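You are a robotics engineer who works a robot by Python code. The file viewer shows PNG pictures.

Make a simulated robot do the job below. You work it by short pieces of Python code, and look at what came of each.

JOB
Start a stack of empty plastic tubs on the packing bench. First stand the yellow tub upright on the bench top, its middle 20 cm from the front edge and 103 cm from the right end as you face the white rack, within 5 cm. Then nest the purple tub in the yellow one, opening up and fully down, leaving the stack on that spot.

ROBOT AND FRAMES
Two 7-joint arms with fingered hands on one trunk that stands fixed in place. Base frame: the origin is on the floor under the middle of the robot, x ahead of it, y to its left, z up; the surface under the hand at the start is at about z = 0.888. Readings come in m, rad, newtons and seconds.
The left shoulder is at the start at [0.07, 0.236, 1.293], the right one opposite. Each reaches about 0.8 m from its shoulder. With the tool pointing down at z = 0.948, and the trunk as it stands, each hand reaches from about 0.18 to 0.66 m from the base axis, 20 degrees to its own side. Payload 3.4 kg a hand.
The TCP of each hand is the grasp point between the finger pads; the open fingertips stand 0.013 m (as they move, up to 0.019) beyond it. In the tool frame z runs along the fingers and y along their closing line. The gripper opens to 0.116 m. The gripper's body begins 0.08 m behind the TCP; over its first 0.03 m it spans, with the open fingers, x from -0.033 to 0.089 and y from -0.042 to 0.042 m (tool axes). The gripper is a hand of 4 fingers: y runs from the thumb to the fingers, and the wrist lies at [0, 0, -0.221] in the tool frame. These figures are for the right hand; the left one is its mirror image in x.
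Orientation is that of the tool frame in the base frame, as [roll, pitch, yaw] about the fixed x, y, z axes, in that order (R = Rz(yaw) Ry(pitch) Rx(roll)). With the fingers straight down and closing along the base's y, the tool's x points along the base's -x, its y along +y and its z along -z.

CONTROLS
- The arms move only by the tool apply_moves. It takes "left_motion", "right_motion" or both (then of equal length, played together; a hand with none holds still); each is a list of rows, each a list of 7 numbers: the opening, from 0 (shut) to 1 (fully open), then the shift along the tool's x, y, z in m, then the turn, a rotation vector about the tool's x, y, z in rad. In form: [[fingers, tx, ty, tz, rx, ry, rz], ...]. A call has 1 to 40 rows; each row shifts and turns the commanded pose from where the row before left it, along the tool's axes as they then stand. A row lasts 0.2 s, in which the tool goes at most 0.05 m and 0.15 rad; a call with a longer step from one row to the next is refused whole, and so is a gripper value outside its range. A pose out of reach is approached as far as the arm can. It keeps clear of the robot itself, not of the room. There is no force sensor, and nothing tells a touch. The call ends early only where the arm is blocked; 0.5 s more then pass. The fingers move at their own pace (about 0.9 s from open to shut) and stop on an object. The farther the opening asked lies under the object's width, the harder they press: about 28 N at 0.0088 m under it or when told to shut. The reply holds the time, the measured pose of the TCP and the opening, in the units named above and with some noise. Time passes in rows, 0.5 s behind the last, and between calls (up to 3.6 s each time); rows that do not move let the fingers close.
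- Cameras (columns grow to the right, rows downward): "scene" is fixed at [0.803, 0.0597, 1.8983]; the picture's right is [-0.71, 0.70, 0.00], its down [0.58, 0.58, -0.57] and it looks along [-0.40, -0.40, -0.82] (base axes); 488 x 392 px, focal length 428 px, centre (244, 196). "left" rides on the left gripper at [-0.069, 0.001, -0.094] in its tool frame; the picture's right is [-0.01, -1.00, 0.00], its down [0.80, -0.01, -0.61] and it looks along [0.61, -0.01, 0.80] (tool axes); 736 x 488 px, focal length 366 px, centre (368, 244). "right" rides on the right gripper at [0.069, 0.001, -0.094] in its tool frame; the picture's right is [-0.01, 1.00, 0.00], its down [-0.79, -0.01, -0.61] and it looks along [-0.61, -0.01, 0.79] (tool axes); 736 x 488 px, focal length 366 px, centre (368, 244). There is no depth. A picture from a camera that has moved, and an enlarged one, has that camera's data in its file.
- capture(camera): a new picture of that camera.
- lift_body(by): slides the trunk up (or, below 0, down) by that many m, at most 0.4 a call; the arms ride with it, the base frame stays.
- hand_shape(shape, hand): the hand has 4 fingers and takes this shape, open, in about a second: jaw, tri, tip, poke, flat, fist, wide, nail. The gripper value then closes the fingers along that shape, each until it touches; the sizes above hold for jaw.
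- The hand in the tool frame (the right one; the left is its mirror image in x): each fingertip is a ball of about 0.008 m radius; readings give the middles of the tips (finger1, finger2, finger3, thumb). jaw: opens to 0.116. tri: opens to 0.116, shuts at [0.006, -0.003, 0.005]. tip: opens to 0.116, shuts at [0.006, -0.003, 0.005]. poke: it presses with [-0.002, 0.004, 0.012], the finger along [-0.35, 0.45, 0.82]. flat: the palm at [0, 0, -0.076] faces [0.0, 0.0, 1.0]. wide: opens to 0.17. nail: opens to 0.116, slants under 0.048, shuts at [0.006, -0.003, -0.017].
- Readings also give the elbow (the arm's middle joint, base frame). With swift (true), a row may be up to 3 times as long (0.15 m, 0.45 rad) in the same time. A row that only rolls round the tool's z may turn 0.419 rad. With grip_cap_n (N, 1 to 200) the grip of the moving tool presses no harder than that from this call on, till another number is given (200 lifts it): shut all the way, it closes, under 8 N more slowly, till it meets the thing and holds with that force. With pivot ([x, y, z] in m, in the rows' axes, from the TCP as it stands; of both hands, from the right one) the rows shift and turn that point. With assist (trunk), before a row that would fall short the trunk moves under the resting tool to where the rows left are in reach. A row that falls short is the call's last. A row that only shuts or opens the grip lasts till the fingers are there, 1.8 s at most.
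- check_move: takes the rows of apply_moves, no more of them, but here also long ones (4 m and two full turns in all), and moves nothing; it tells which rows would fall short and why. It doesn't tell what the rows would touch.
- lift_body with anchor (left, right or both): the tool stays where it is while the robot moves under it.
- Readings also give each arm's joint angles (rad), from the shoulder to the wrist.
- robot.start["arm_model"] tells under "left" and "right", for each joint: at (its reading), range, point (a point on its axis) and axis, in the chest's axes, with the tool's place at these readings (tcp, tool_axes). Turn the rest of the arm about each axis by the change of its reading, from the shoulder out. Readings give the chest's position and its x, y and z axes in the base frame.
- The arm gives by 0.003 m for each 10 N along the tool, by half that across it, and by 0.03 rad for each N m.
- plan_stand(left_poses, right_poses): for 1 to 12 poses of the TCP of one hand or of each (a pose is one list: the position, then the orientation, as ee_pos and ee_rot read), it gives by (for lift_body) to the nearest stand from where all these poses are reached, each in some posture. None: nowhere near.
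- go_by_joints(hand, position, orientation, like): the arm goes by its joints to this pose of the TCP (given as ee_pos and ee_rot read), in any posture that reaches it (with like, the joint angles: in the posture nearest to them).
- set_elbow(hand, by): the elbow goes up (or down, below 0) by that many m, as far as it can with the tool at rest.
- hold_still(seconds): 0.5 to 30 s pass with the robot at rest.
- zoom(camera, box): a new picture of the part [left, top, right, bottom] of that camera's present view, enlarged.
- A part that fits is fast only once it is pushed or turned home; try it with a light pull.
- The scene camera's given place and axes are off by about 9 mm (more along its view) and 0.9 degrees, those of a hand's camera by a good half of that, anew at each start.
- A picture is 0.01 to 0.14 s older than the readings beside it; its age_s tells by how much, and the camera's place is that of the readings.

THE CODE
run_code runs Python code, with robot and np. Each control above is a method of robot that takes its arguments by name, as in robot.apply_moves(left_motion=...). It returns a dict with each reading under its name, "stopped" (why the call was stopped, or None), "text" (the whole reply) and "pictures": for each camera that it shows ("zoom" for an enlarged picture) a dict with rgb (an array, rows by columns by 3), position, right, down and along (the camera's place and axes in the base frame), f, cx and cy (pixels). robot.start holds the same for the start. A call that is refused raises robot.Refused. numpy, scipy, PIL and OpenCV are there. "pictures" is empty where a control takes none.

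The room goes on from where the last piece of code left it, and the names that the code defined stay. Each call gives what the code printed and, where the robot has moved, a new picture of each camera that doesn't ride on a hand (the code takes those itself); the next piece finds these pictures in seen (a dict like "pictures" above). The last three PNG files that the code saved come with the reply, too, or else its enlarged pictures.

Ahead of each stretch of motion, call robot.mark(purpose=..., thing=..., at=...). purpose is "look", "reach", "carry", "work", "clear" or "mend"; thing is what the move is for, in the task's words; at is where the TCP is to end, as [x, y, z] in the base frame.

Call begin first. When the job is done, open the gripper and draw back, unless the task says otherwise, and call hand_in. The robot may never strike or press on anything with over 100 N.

Request:
begin()

```text
The code runs in /workdir/runs/start0.
time_s: 0.0
left_ee_pos: [0.4075, -0.0583, 1.3013]
left_ee_rot: [3.141, -0.001, 3.141]
left_gripper_width: 0.116
left_shape: jaw
left_fingertips: [[-0.0199, 0.0673, 0.005], [0.0188, 0.0658, 0.0053], [0.0192, -0.0658, 0.0049], [-0.0192, -0.0669, 0.0051]]
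left_joint angles: [2.379, 0.01, -1.843, 1.257, -0.733, 1.623, -0.419]
left_elbow: [0.2654, 0.2088, 1.4855]
right_ee_pos: [0.329, -0.4123, 1.2505]
right_ee_rot: [3.142, -0.001, -3.14]
right_gripper_width: 0.116
right_shape: jaw
right_fingertips: [[0.0191, 0.0662, 0.0044], [-0.0184, 0.0655, 0.0049], [-0.0183, -0.0662, 0.0045], [0.0195, -0.0662, 0.0049]]
right_joint angles: [0.546, 1.93, -0.133, 2.012, -1.094, 1.815, 1.948]
right_elbow: [0.0476, -0.4922, 1.3893]
trunk travel left (down, up): [-0.8, 0.14]
chest position: [0.0025, -0.0028, 1.2929]
chest axes: [[1.0, 0.0002, -0.0019], [-0.0002, 1.0, 0.0018], [0.0019, -0.0018, 1.0]]
at 0 s; pictures: scene
```

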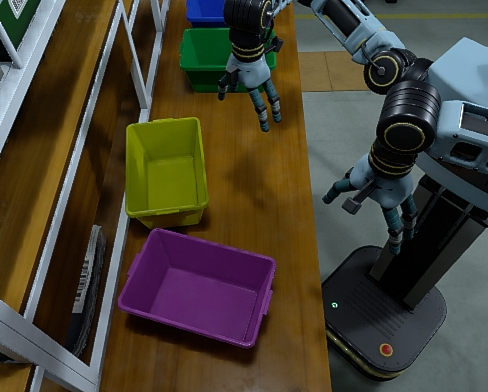

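```python
from PIL import Image
import json
print({k:v for k,v in robot.start.items() if k not in('pictures',)})
def save(p,name,s=1):
    im=Image.fromarray(np.asarray(p['rgb']).astype(np.uint8))
    if s!=1: im=im.resize((im.width*s,im.height*s),Image.LANCZOS)
    im.save(name)
P0={}
for c in ['scene','left','right']:
    r=robot.capture(camera=c); P0[c]=r['pictures'][c]
    print(c,{k:v for k,v in P0[c].items() if k!='rgb'})
    save(P0[c],c+'0.png',3 if c=='scene' else 2)
```

```text
{'stopped': None, 'text': 'time_s: 0.0\nleft_ee_pos: [0.4075, -0.0583, 1.3013]\nleft_ee_rot: [3.141, -0.001, 3.141]\nleft_gripper_width: 0.116\nleft_shape: jaw\nleft_fingertips: [[-0.0199, 0.0673, 0.005], [0.0188, 0.0658, 0.0053], [0.0192, -0.0658, 0.0049], [-0.0192, -0.0669, 0.0051]]\nleft_joint angles: [2.379, 0.01, -1.843, 1.257, -0.733, 1.623, -0.419]\nleft_elbow: [0.2654, 0.2088, 1.4855]\nright_ee_pos: [0.329, -0.4123, 1.2505]\nright_ee_rot: [3.142, -0.001, -3.14]\nright_gripper_width: 0.116\nright_shape: jaw\nright_fingertips: [[0.0191, 0.0662, 0.0044], [-0.0184, 0.0655, 0.0049], [-0.0183, -0.0662, 0.0045], [0.0195, -0.0662, 0.0049]]\nright_joint angles: [0.546, 1.93, -0.133, 2.012, -1.094, 1.815, 1.948]\nright_elbow: [0.0476, -0.4922, 1.3893]\ntrunk travel left (down, up): [-0.8, 0.14]\nchest position: [0.0025, -0.0028, 1.2929]\nchest axes: [[1.0, 0.0002, -0.0019], [-0.0002, 1.0, 0.0018], [0.0019, -0.0018, 1.0]]', 'time_s': 0.0, 'left_ee_pos': [0.4075, -0.0583, 1.3013], 'left_ee_rot': [3.141, -0.001, 3.141], 'left_gripper_width': 0.116, 'left_shape': 'jaw', 'left_fingertips': [[-0.0199, 0.0673, 0.005], [0.0188, 0.0658, 0.0053], [0.0192, -0.0658, 0.0049], [-0.0192, -0.0669, 0.0051]], 'left_joint angles': [2.379, 0.01, -1.843, 1.257, -0.733, 1.623, -0.419], 'left_elbow': [0.2654, 0.2088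, 1.4855], 'right_ee_pos': [0.329, -0.4123, 1.2505], 'right_ee_rot': [3.142, -0.001, -3.14], 'right_gripper_width': 0.116, 'right_shape': 'jaw', 'right_fingertips': [[0.0191, 0.0662, 0.0044], [-0.0184, 0.0655, 0.0049], [-0.0183, -0.0662, 0.0045], [0.0195, -0.0662, 0.0049]], 'right_joint angles': [0.546, 1.93, -0.133, 2.012, -1.094, 1.815, 1.948], 'right_elbow': [0.0476, -0.4922, 1.3893], 'trunk travel left (down, up)': [-0.8, 0.14], 'chest position': [0.0025, -0.0028, 1.2929], 'chest axes': [[1.0, 0.0002, -0.0019], [-0.0002, 1.0, 0.0018], [0.0019, -0.0018, 1.0]], 'arm_model': {'left': {'at': [2.37888, 0.0103, -1.84324, 1.25576, -0.73251, 1.62368, -0.41801], 'range': [[-1.15192, 2.96706], [-0.40143, 2.56563], [-2.56563, 2.56563], [0.03491, 2.51327], [-2.86234, 2.86234], [-2.00713, 2.00713], [-3.00197, 3.00197]], 'point': [[0.0675, 0.1715, -0.0001], [0.0675, 0.2384, -0.0002], [0.1241, 0.2393, 0.0592], [0.2619, 0.2139, 0.1928], [0.3183, 0.1342, 0.2196], [0.402, -0.0541, 0.2312], [0.4021, -0.0542, 0.1762]], 'axis': [[0.0, -1.0, 0.0018], [-0.7242, 0.0012, 0.6895], [-0.6895, -0.0116, -0.7242], [0.6956, 0.268, -0.6666], [-0.4055, 0.9124, -0.0564], [0.9138, 0.4062, 0.0015], [-0.0028, 0.0025, 1.0]], 'slides': [False, False, False, False, False, False, False], 'tcp': [0.4026, -0.0547, 0.0098], 'tool_axes': [[-1.0, -0.0003, -0.0028], [-0.0003, 1.0, -0.0025], [0.0028, -0.0025, -1.0]]}, 'right': {'at': [0.54646, 1.92946, -0.13212, 2.01202, -1.09397, 1.81497, 1.94831], 'range': [[-1.15192, 2.96706], [-0.40143, 2.56563], [-2.56563, 2.56563], [0.03491, 2.51327], [-2.86234, 2.86234], [-2.00713, 2.00713], [-3.00197, 3.00197]], 'point': [[0.0675, -0.1669, 0.0005], [0.0675, -0.2338, 0.0006], [0.0525, -0.3106, 0.0254], [0.0436, -0.4911, 0.0948], [0.1375, -0.4811, 0.1313], [0.3235, -0.4071, 0.1816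], [0.3236, -0.4072, 0.1266]], 'axis': [[0.0, -1.0, 0.0018], [-0.8533, -0.0009, -0.5214], [-0.1831, -0.9358, 0.3013], [-0.3715, 0.3496, 0.8601], [0.9012, 0.3585, 0.2435], [-0.3688, 0.9295, -0.0034], [0.0029, -0.0025, -1.0]], 'slides': [False, False, False, False, False, False, False], 'tcp': [0.3241, -0.4076, -0.0398], 'tool_axes': [[-1.0, -0.0002, -0.0029], [-0.0002, 1.0, -0.0025], [0.0029, -0.0025, -1.0]]}}}
scene {'position': array([0.803 , 0.0597, 1.8983]), 'right': array([-0.7094,  0.7048,  0.    ]), 'down': array([ 0.5806,  0.5844, -0.5669]), 'along': array([-0.3995, -0.4021, -0.8238]), 'f': 428.5, 'cx': 244.0, 'cy': 196.0, 'age_s': 0.088}
left {'position': array([ 0.4762, -0.0586,  1.3959]), 'right': array([ 9.e-03, -1.e+00, -8.e-04]), 'down': array([-0.7942, -0.0077,  0.6076]), 'along': array([-0.6076, -0.0048, -0.7942]), 'f': 365.9, 'cx': 368.0, 'cy': 244.0, 'age_s': 0.091}
right {'position': array([ 0.2593, -0.4127,  1.3457]), 'right': array([9.6e-03, 1.0e+00, 4.0e-04]), 'down': array([ 0.7958, -0.0079,  0.6055]), 'along': array([ 0.6055, -0.0055, -0.7959]), 'f': 365.9, 'cx': 368.0, 'cy': 244.0, 'age_s': 0.095}
at 0 s; pictures: scene0.png, left0.png, right0.png
```

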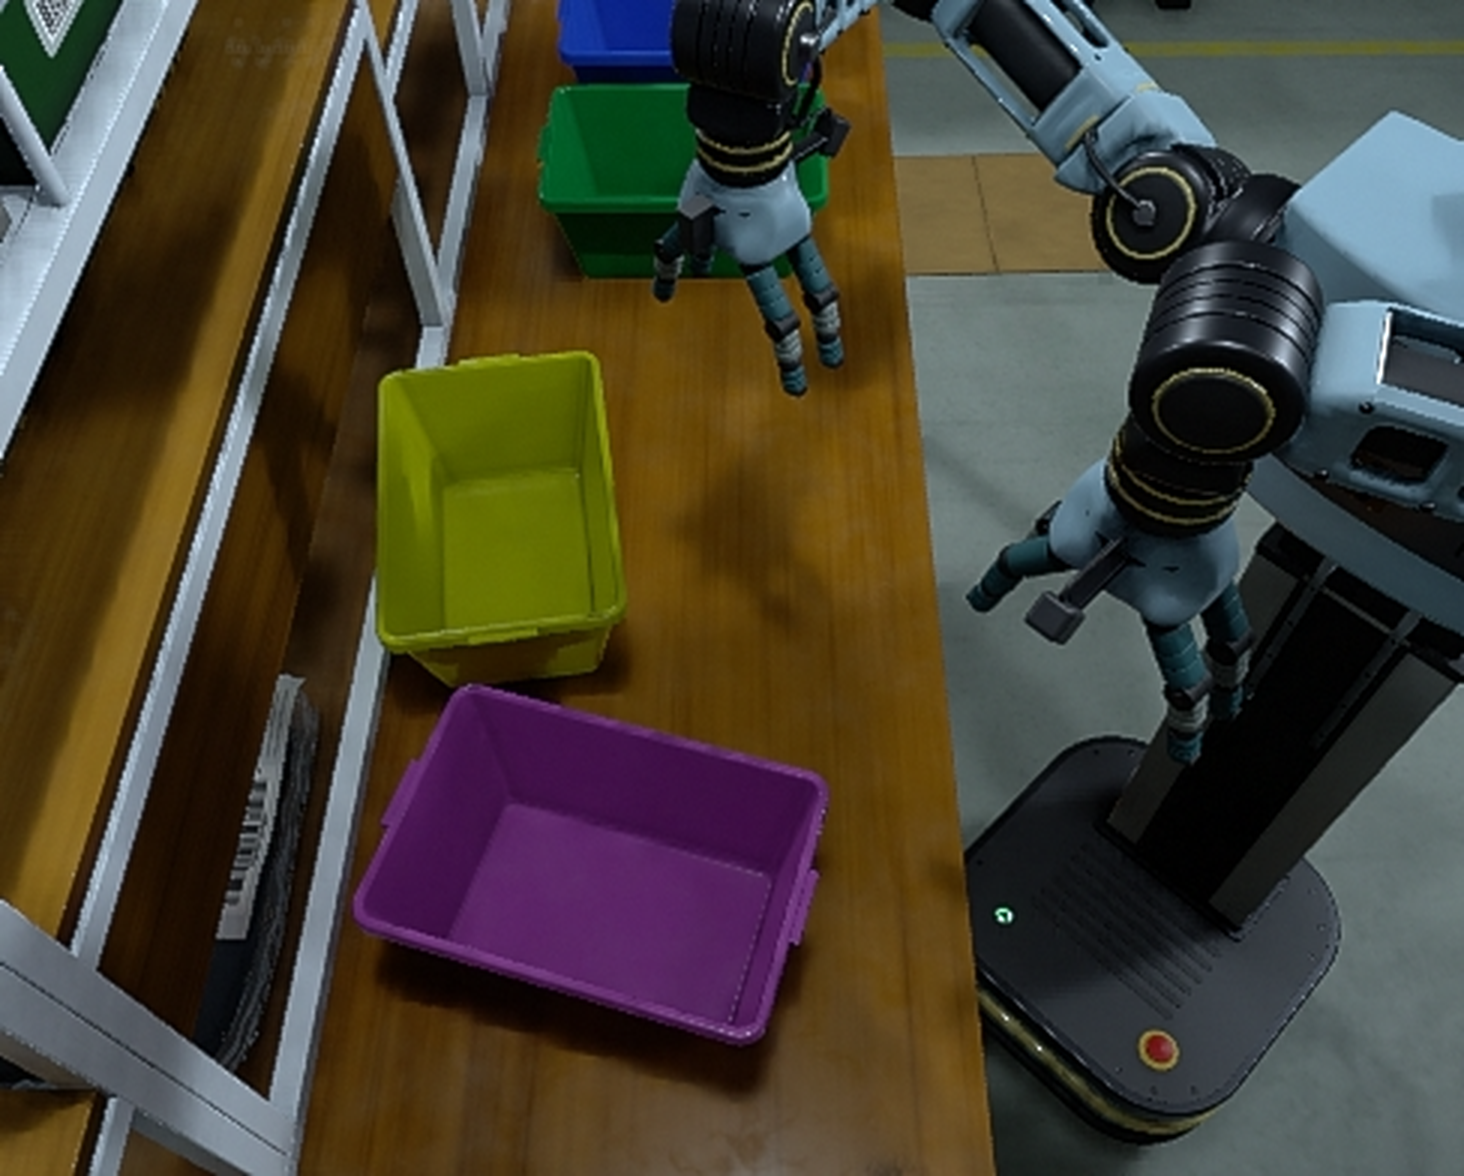

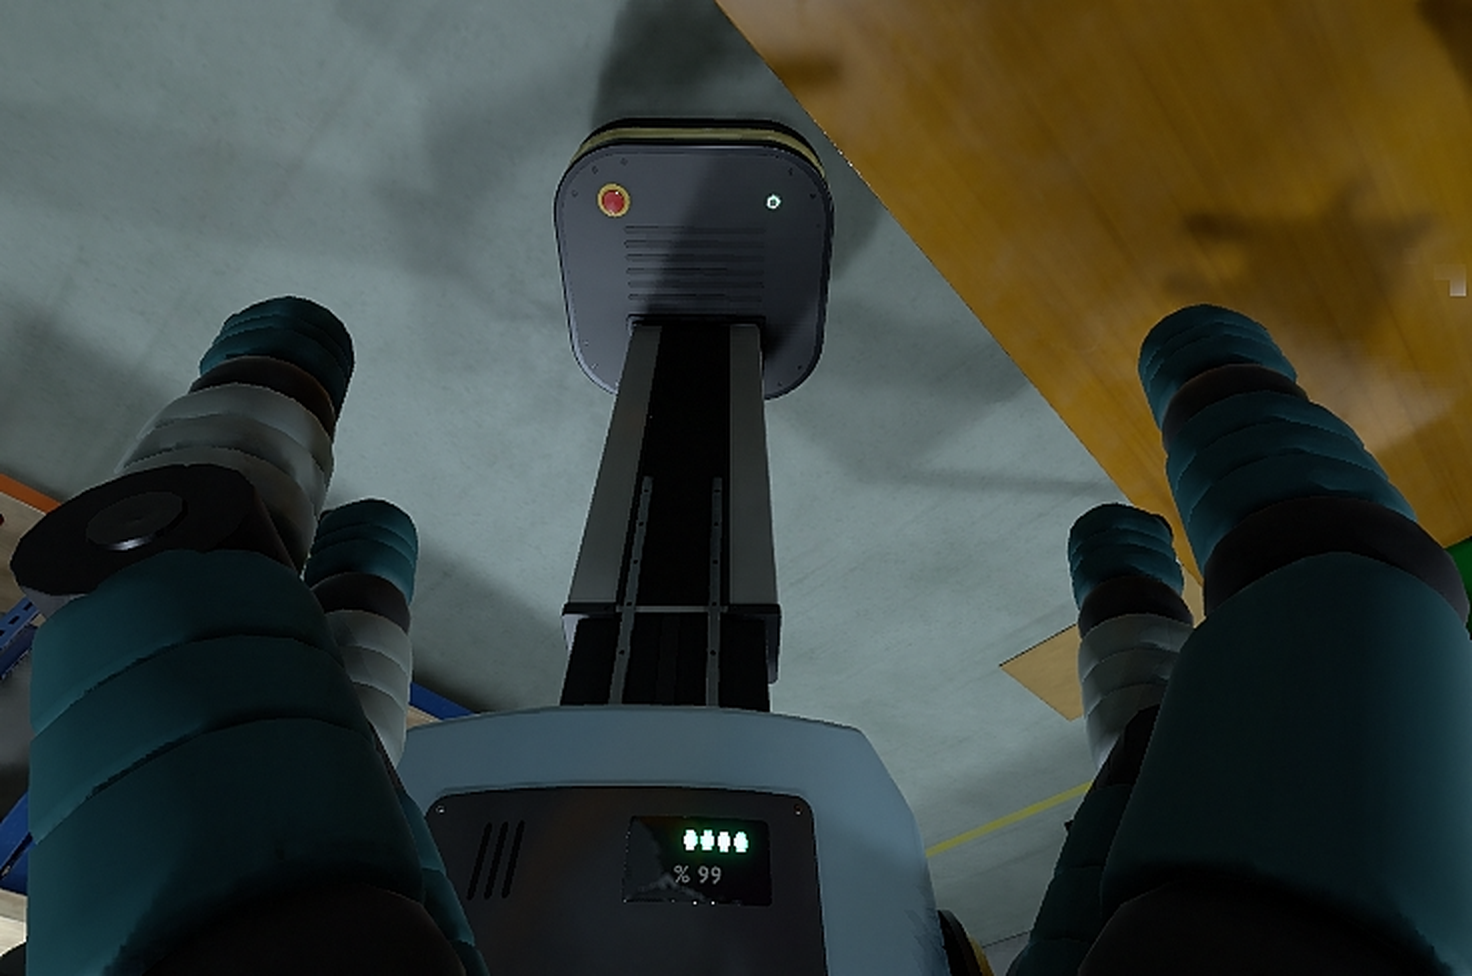

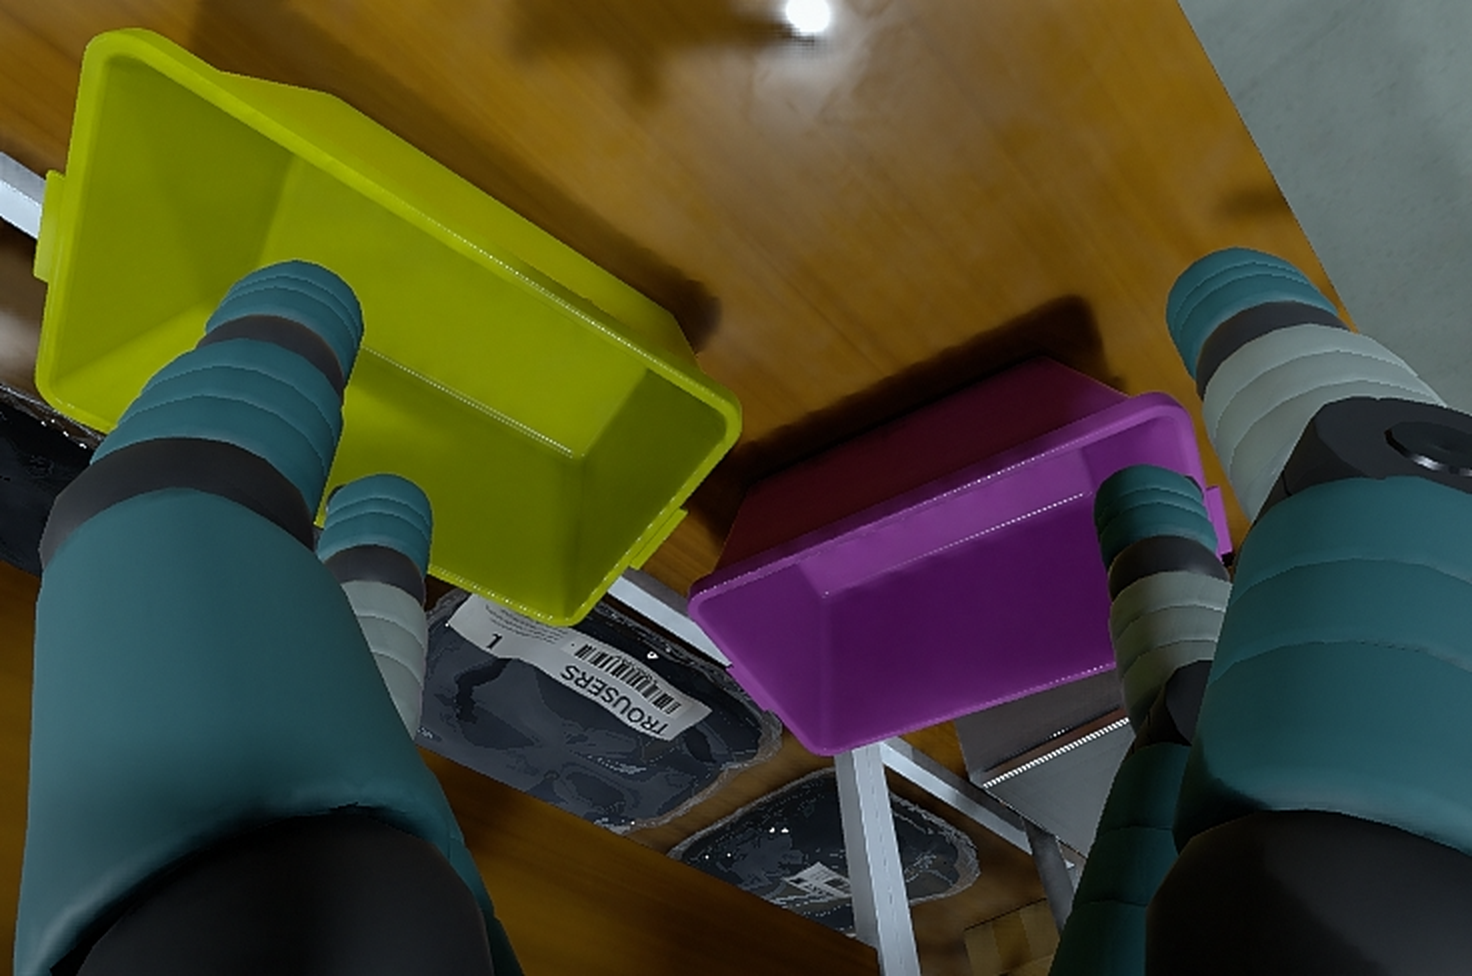

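```python
def ray(p,u,v):
    d=np.array(p['along'])+np.array(p['right'])*(u-p['cx'])/p['f']+np.array(p['down'])*(v-p['cy'])/p['f']
    return np.array(p['position']),d/np.linalg.norm(d)
def onz(p,u,v,z):
    o,d=ray(p,u,v); return o+d*(z-o[2])/d[2]
def proj(p,X):
    q=np.array(X)-np.array(p['position']); a=q@np.array(p['along'])
    return np.array([p['cx']+p['f']*(q@np.array(p['right']))/a,p['cy']+p['f']*(q@np.array(p['down']))/a])
def tri(obs):
    A=np.zeros((3,3));b=np.zeros(3)
    for p,u,v in obs:
        o,d=ray(p,u,v);M=np.eye(3)-np.outer(d,d);A+=M;b+=M@o
    X=np.linalg.solve(A,b)
    return X,[np.round(proj(p,X)-[u,v],1) for p,u,v in obs]
np.set_printoptions(precision=4,suppress=True)
S=P0['scene'];R=P0['right'];L=P0['left']
for uv in [(878,0),(905,270),(945,700),(992,1170)]:
    print('front edge',onz(S,uv[0]/3,uv[1]/3,0.888))
for uv in [(1178,0),(1355,330)]: print('R front',onz(R,uv[0]/2,uv[1]/2,.888))
for uv in [(715,0),(1130,500)]: print('L front',onz(L,uv[0]/2,uv[1]/2,.888))
for uv in [(510,0),(300,1170)]: print('back',onz(S,uv[0]/3,uv[1]/3,0.888))
Z={}
for n,box in [('zy',[110,105,230,240]),('zp',[110,215,290,360]),('zt',[150,0,330,110])]:
    r=robot.zoom(camera='scene',box=box);Z[n]=r['pictures']['zoom'];save(Z[n],n+'.png');print(Z[n]['rgb'].shape,Z[n]['f'],Z[n]['cx'],Z[n]['cy'])
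```

```text
front edge [-0.5315 -0.9951  0.888 ]
front edge [-0.1408 -0.6081  0.888 ]
front edge [ 0.2633 -0.2115  0.888 ]
front edge [0.5411 0.0644 0.888 ]
R front [ 0.2901 -0.1823  0.888 ]
R front [0.4776 0.0034 0.888 ]
L front [ 0.4431 -0.0463  0.888 ]
L front [ 0.0776 -0.4103  0.888 ]
back [-0.168  -1.3562  0.888 ]
back [ 0.8982 -0.2904  0.888 ]
(392, 488, 3) 1244.2 458.9 264.2
(392, 488, 3) 1158.4 363.0 -51.4
(392, 488, 3) 1161.7 254.8 531.4
at 0 s; pictures: zy.png, zp.png, zt.png
```

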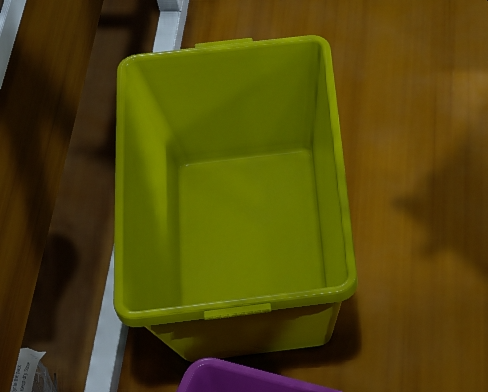

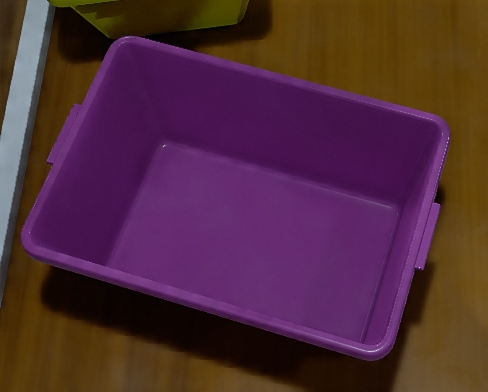

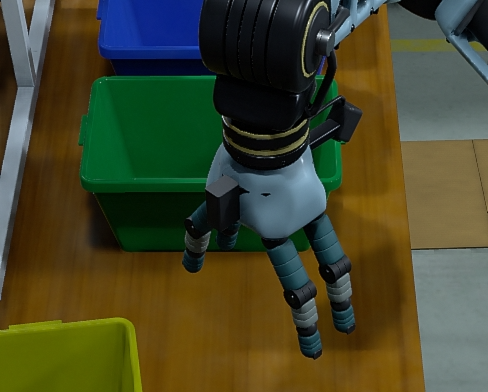

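```python
def zoom(cam,box,name,s=2):
    r=robot.zoom(camera=cam,box=box);p=r['pictures']['zoom'];Z[name]=p;save(p,name+'.png',s);return p
zoom('right',[0,0,240,230],'ry1')
zoom('right',[200,130,420,330],'ry2')
zoom('right',[330,160,640,390],'rp')
for n in ['ry1','ry2','rp']: print(n,Z[n]['rgb'].shape,Z[n]['f'],Z[n]['cx'],Z[n]['cy'])
```

```text
ry1 (488, 736, 3) 776.4 780.8 517.7
ry2 (488, 736, 3) 892.9 509.5 278.2
rp (488, 736, 3) 776.4 119.8 178.2
at 0 s; pictures: ry1.png, ry2.png, rp.png
```

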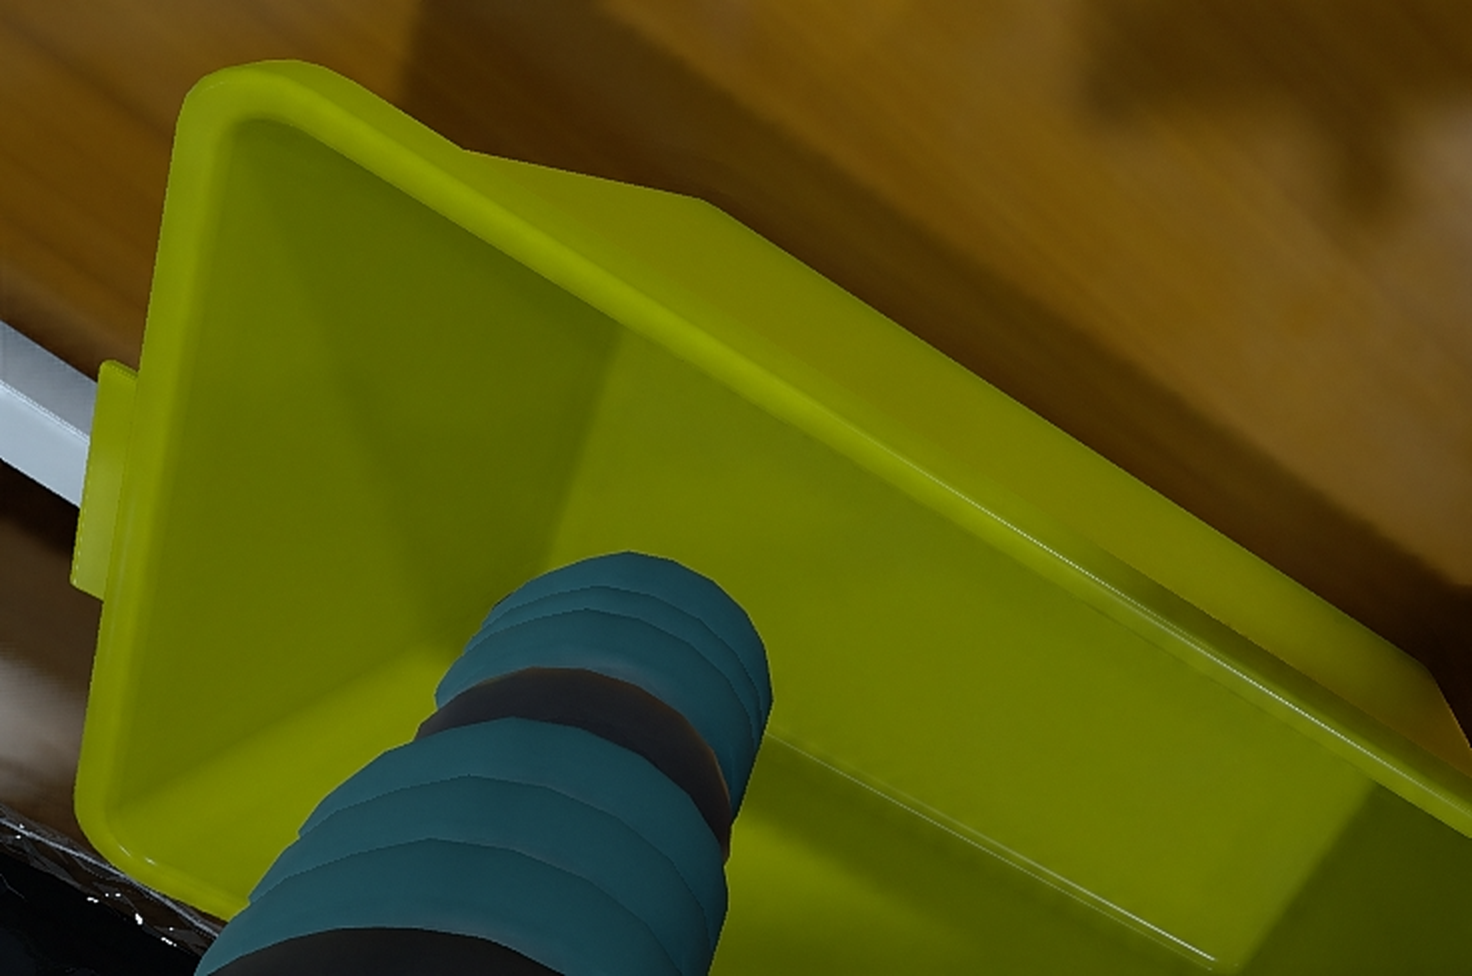

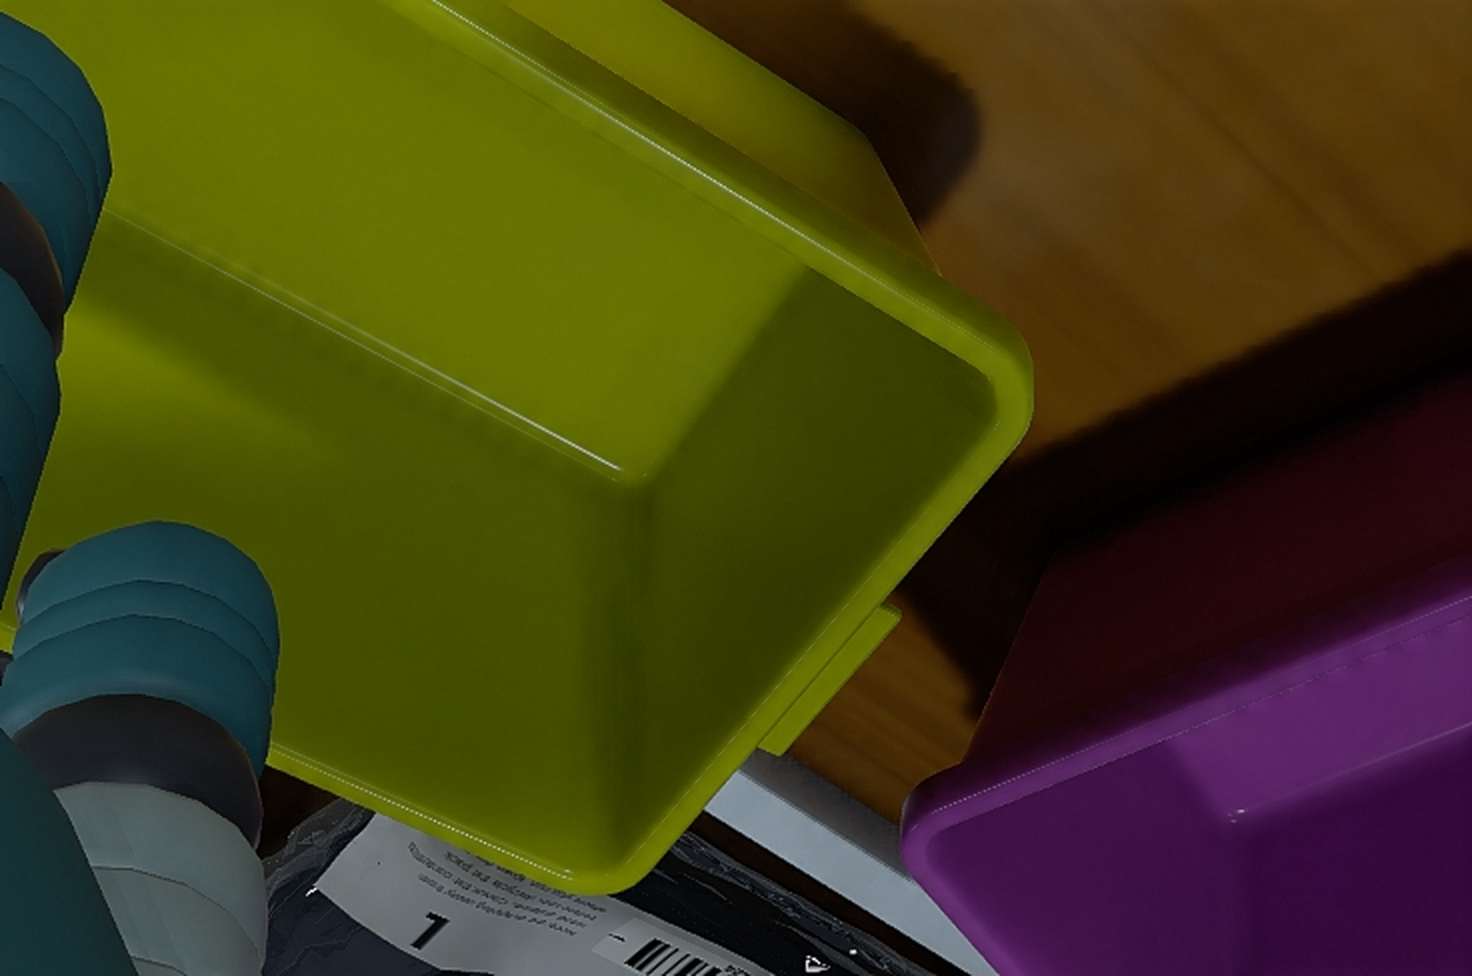

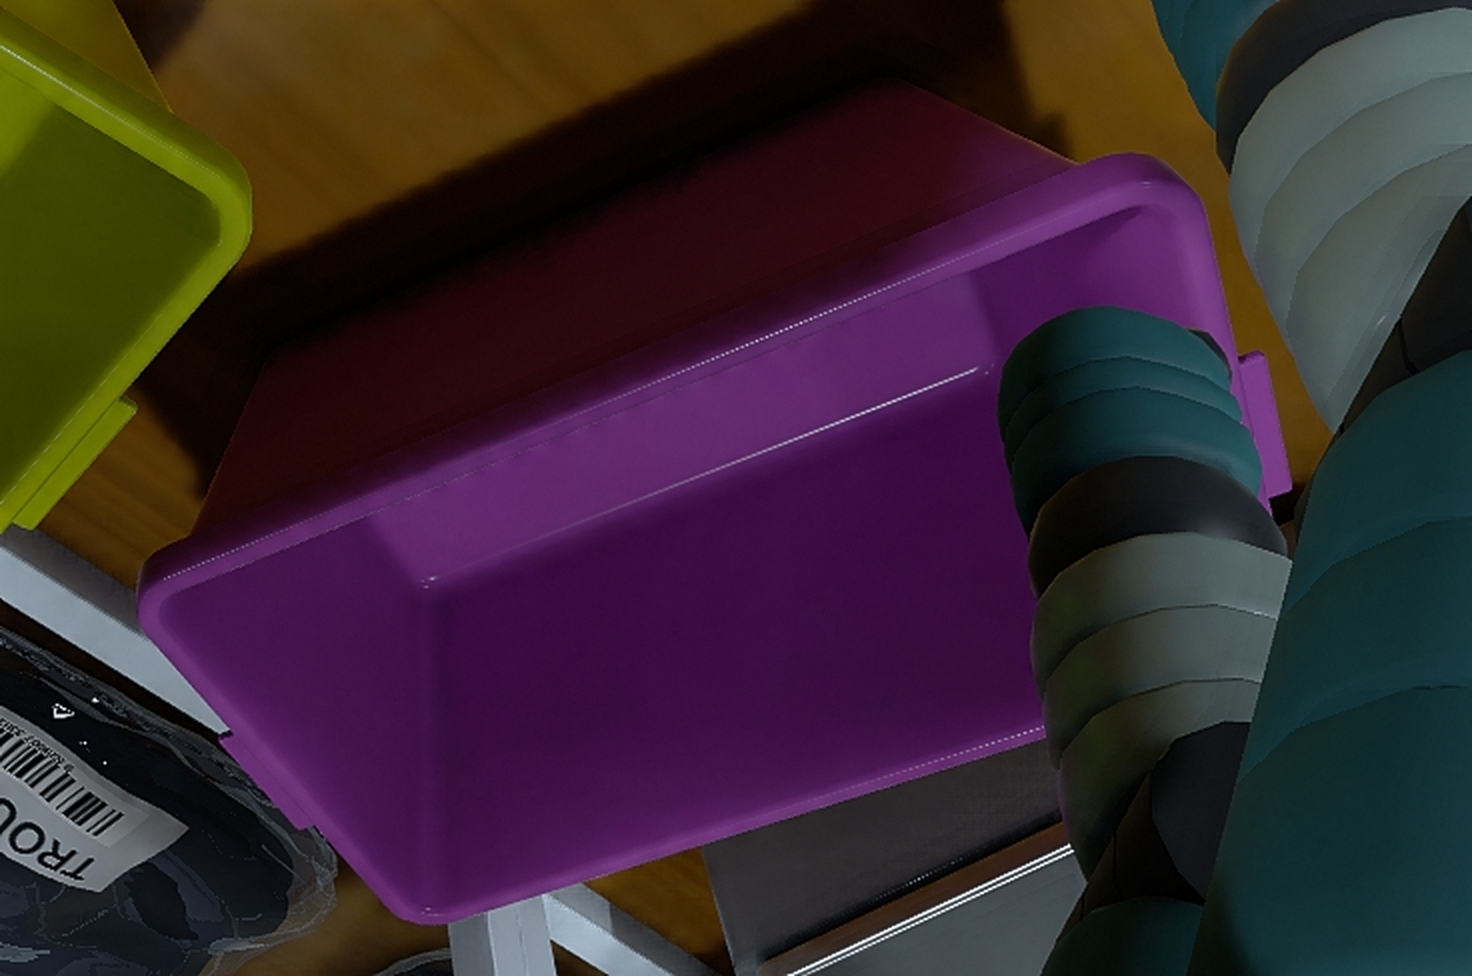

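```python
save(Z['zy'],'zy3.png',3);save(Z['zp'],'zp3.png',3)
zoom('scene',[205,60,305,140],'zrh',3)
```

```text
at 0 s; pictures: zy3.png, zp3.png, zrh.png
```

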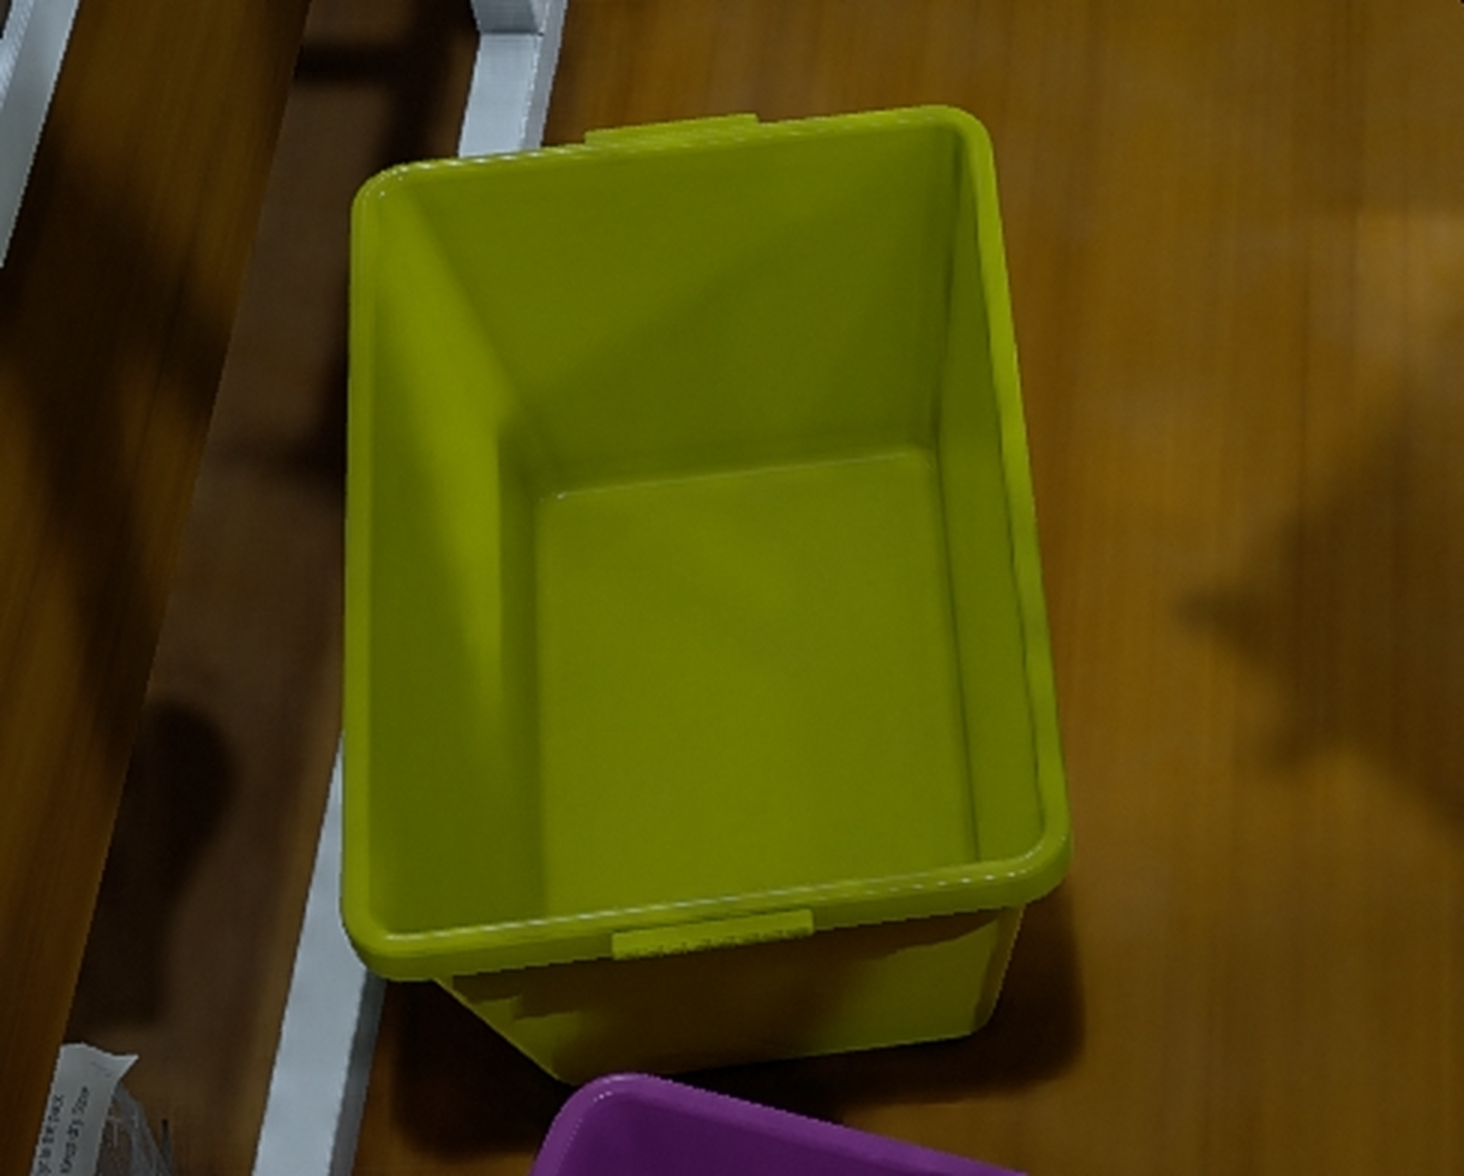

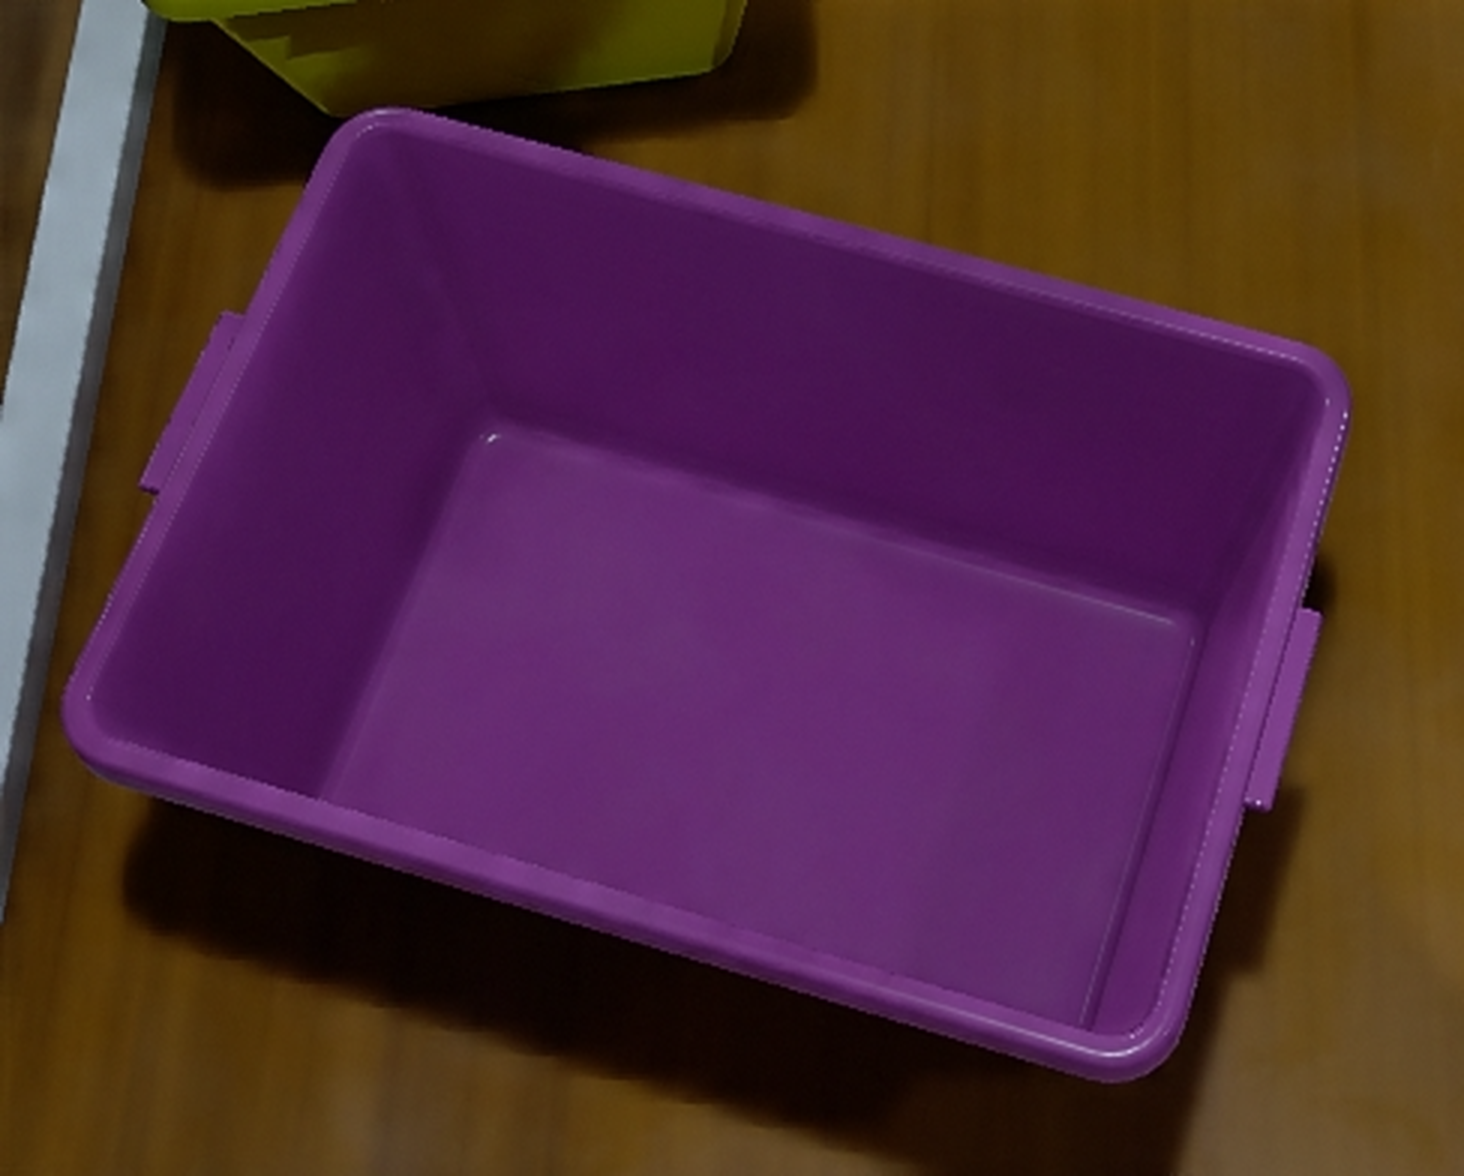

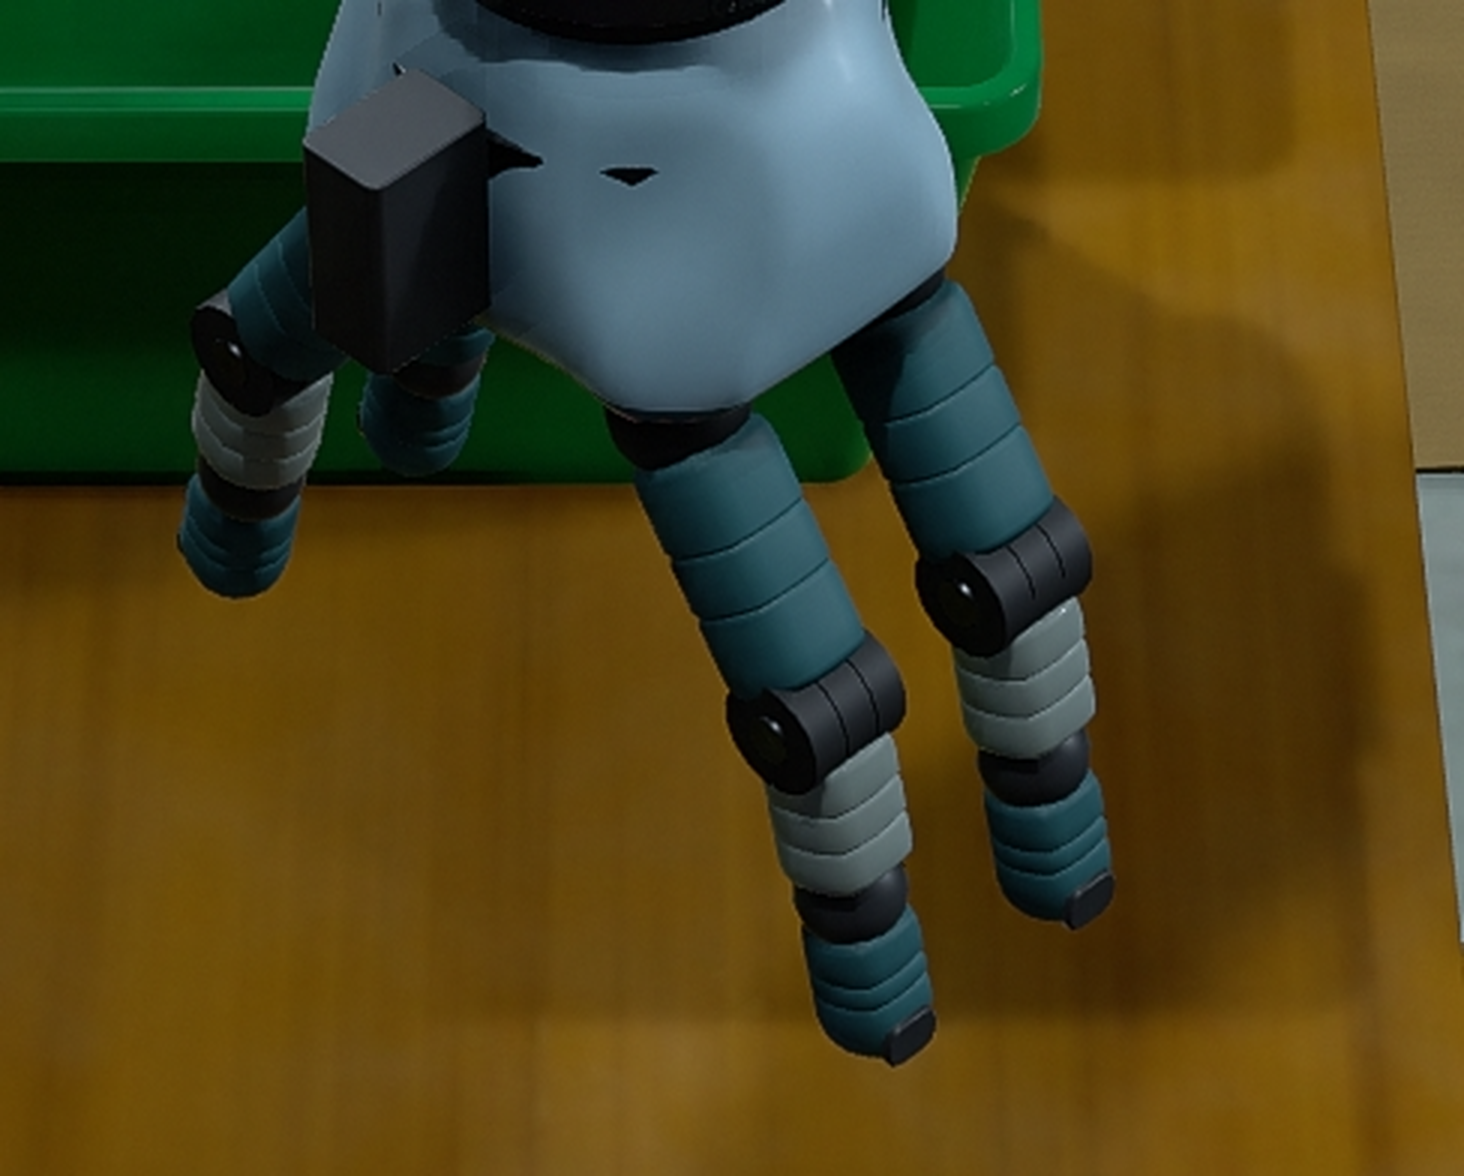

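```python
from scipy.spatial.transform import Rotation as Rot
def pose(r,h): return np.array(r[h+'_ee_pos']),Rot.from_euler('xyz',r[h+'_ee_rot']).as_matrix()
st=robot.start
for h in ['right','left']:
    p,Rm=pose(st,h)
    for t in st[h+'_fingertips']:
        X=p+Rm@np.array(t); print(h,X,proj(S,X)*3,proj(Z['zrh'],X)*3)
print(proj(S,R['position'])*3,proj(S,L['position'])*3)
# handle corners
def T(a,b):
    return tri([(Z[a[0]],a[1]/3,a[2]/3),(Z[b[0]],b[1]/2,b[2]/2)])
print('y far handle',T(('zy',756,115),('ry1',102,362)),T(('zy',586,132),('ry1',72,583)))
print('y near handle',T(('zy',812,930),('ry2',900,615)),T(('zy',614,953),('ry2',778,755)))
print('p back handle',T(('zp',222,312),('rp',220,740)),T(('zp',141,485),('rp',298,828)))
print('p front handle',T(('zp',1321,612),('rp',1264,353)),T(('zp',1270,808),('rp',1291,490)))
zoom('scene',[310,170,430,270],'zlh',3)
```

```text
right [ 0.3098 -0.3461  1.2461] [823.4555 367.7284] [1017.2069  918.5643]
right [ 0.3473 -0.3468  1.2456] [785.558  395.7545] [ 832.2654 1055.3331]
right [ 0.3474 -0.4785  1.246 ] [654.9305 300.5525] [194.7973 590.7427]
right [ 0.3096 -0.4785  1.2456] [692.3629 275.783 ] [377.4691 469.8665]
left [0.4274 0.009  1.2963] [1177.0393  768.5249] [2742.7124 2874.4697]
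left [0.3887 0.0075 1.2961] [1216.1737  720.5607] [2933.6904 2640.4026]
left [ 0.3883 -0.1241  1.2964] [1019.8575  575.806 ] [1975.6581 1933.9928]
left [ 0.4267 -0.1252  1.2961] [975.73   614.3921] [1760.3137 2122.2946]
[810.6351 172.901 ] [1054.3598  644.3185]
y far handle (array([ 0.3351, -0.6966,  1.0265]), [array([-0.,  0.]), array([0.1, 0. ])]) (array([ 0.379 , -0.729 ,  1.0265]), [array([0.1, 0.4]), array([-0.9,  0.2])])
y near handle (array([ 0.5222, -0.4438,  1.0233]), [array([1.2, 0.8]), array([-2.1,  1.3])]) (array([ 0.5661, -0.4762,  1.0238]), [array([1.1, 0.9]), array([-2. ,  1.2])])
p back handle (array([ 0.6618, -0.4244,  1.0226]), [array([1.9, 1.3]), array([-2.5,  1.6])]) (array([ 0.7089, -0.3983,  1.0221]), [array([1.7, 1.1]), array([-2. ,  1.2])])
p front handle (array([ 0.5077, -0.1482,  1.0223]), [array([1.6, 0.1]), array([-2.6,  1.3])]) (array([ 0.556 , -0.1215,  1.0221]), [array([1.3, 0.1]), array([-1.8,  0.8])])
at 0 s; pictures: zlh.png
```

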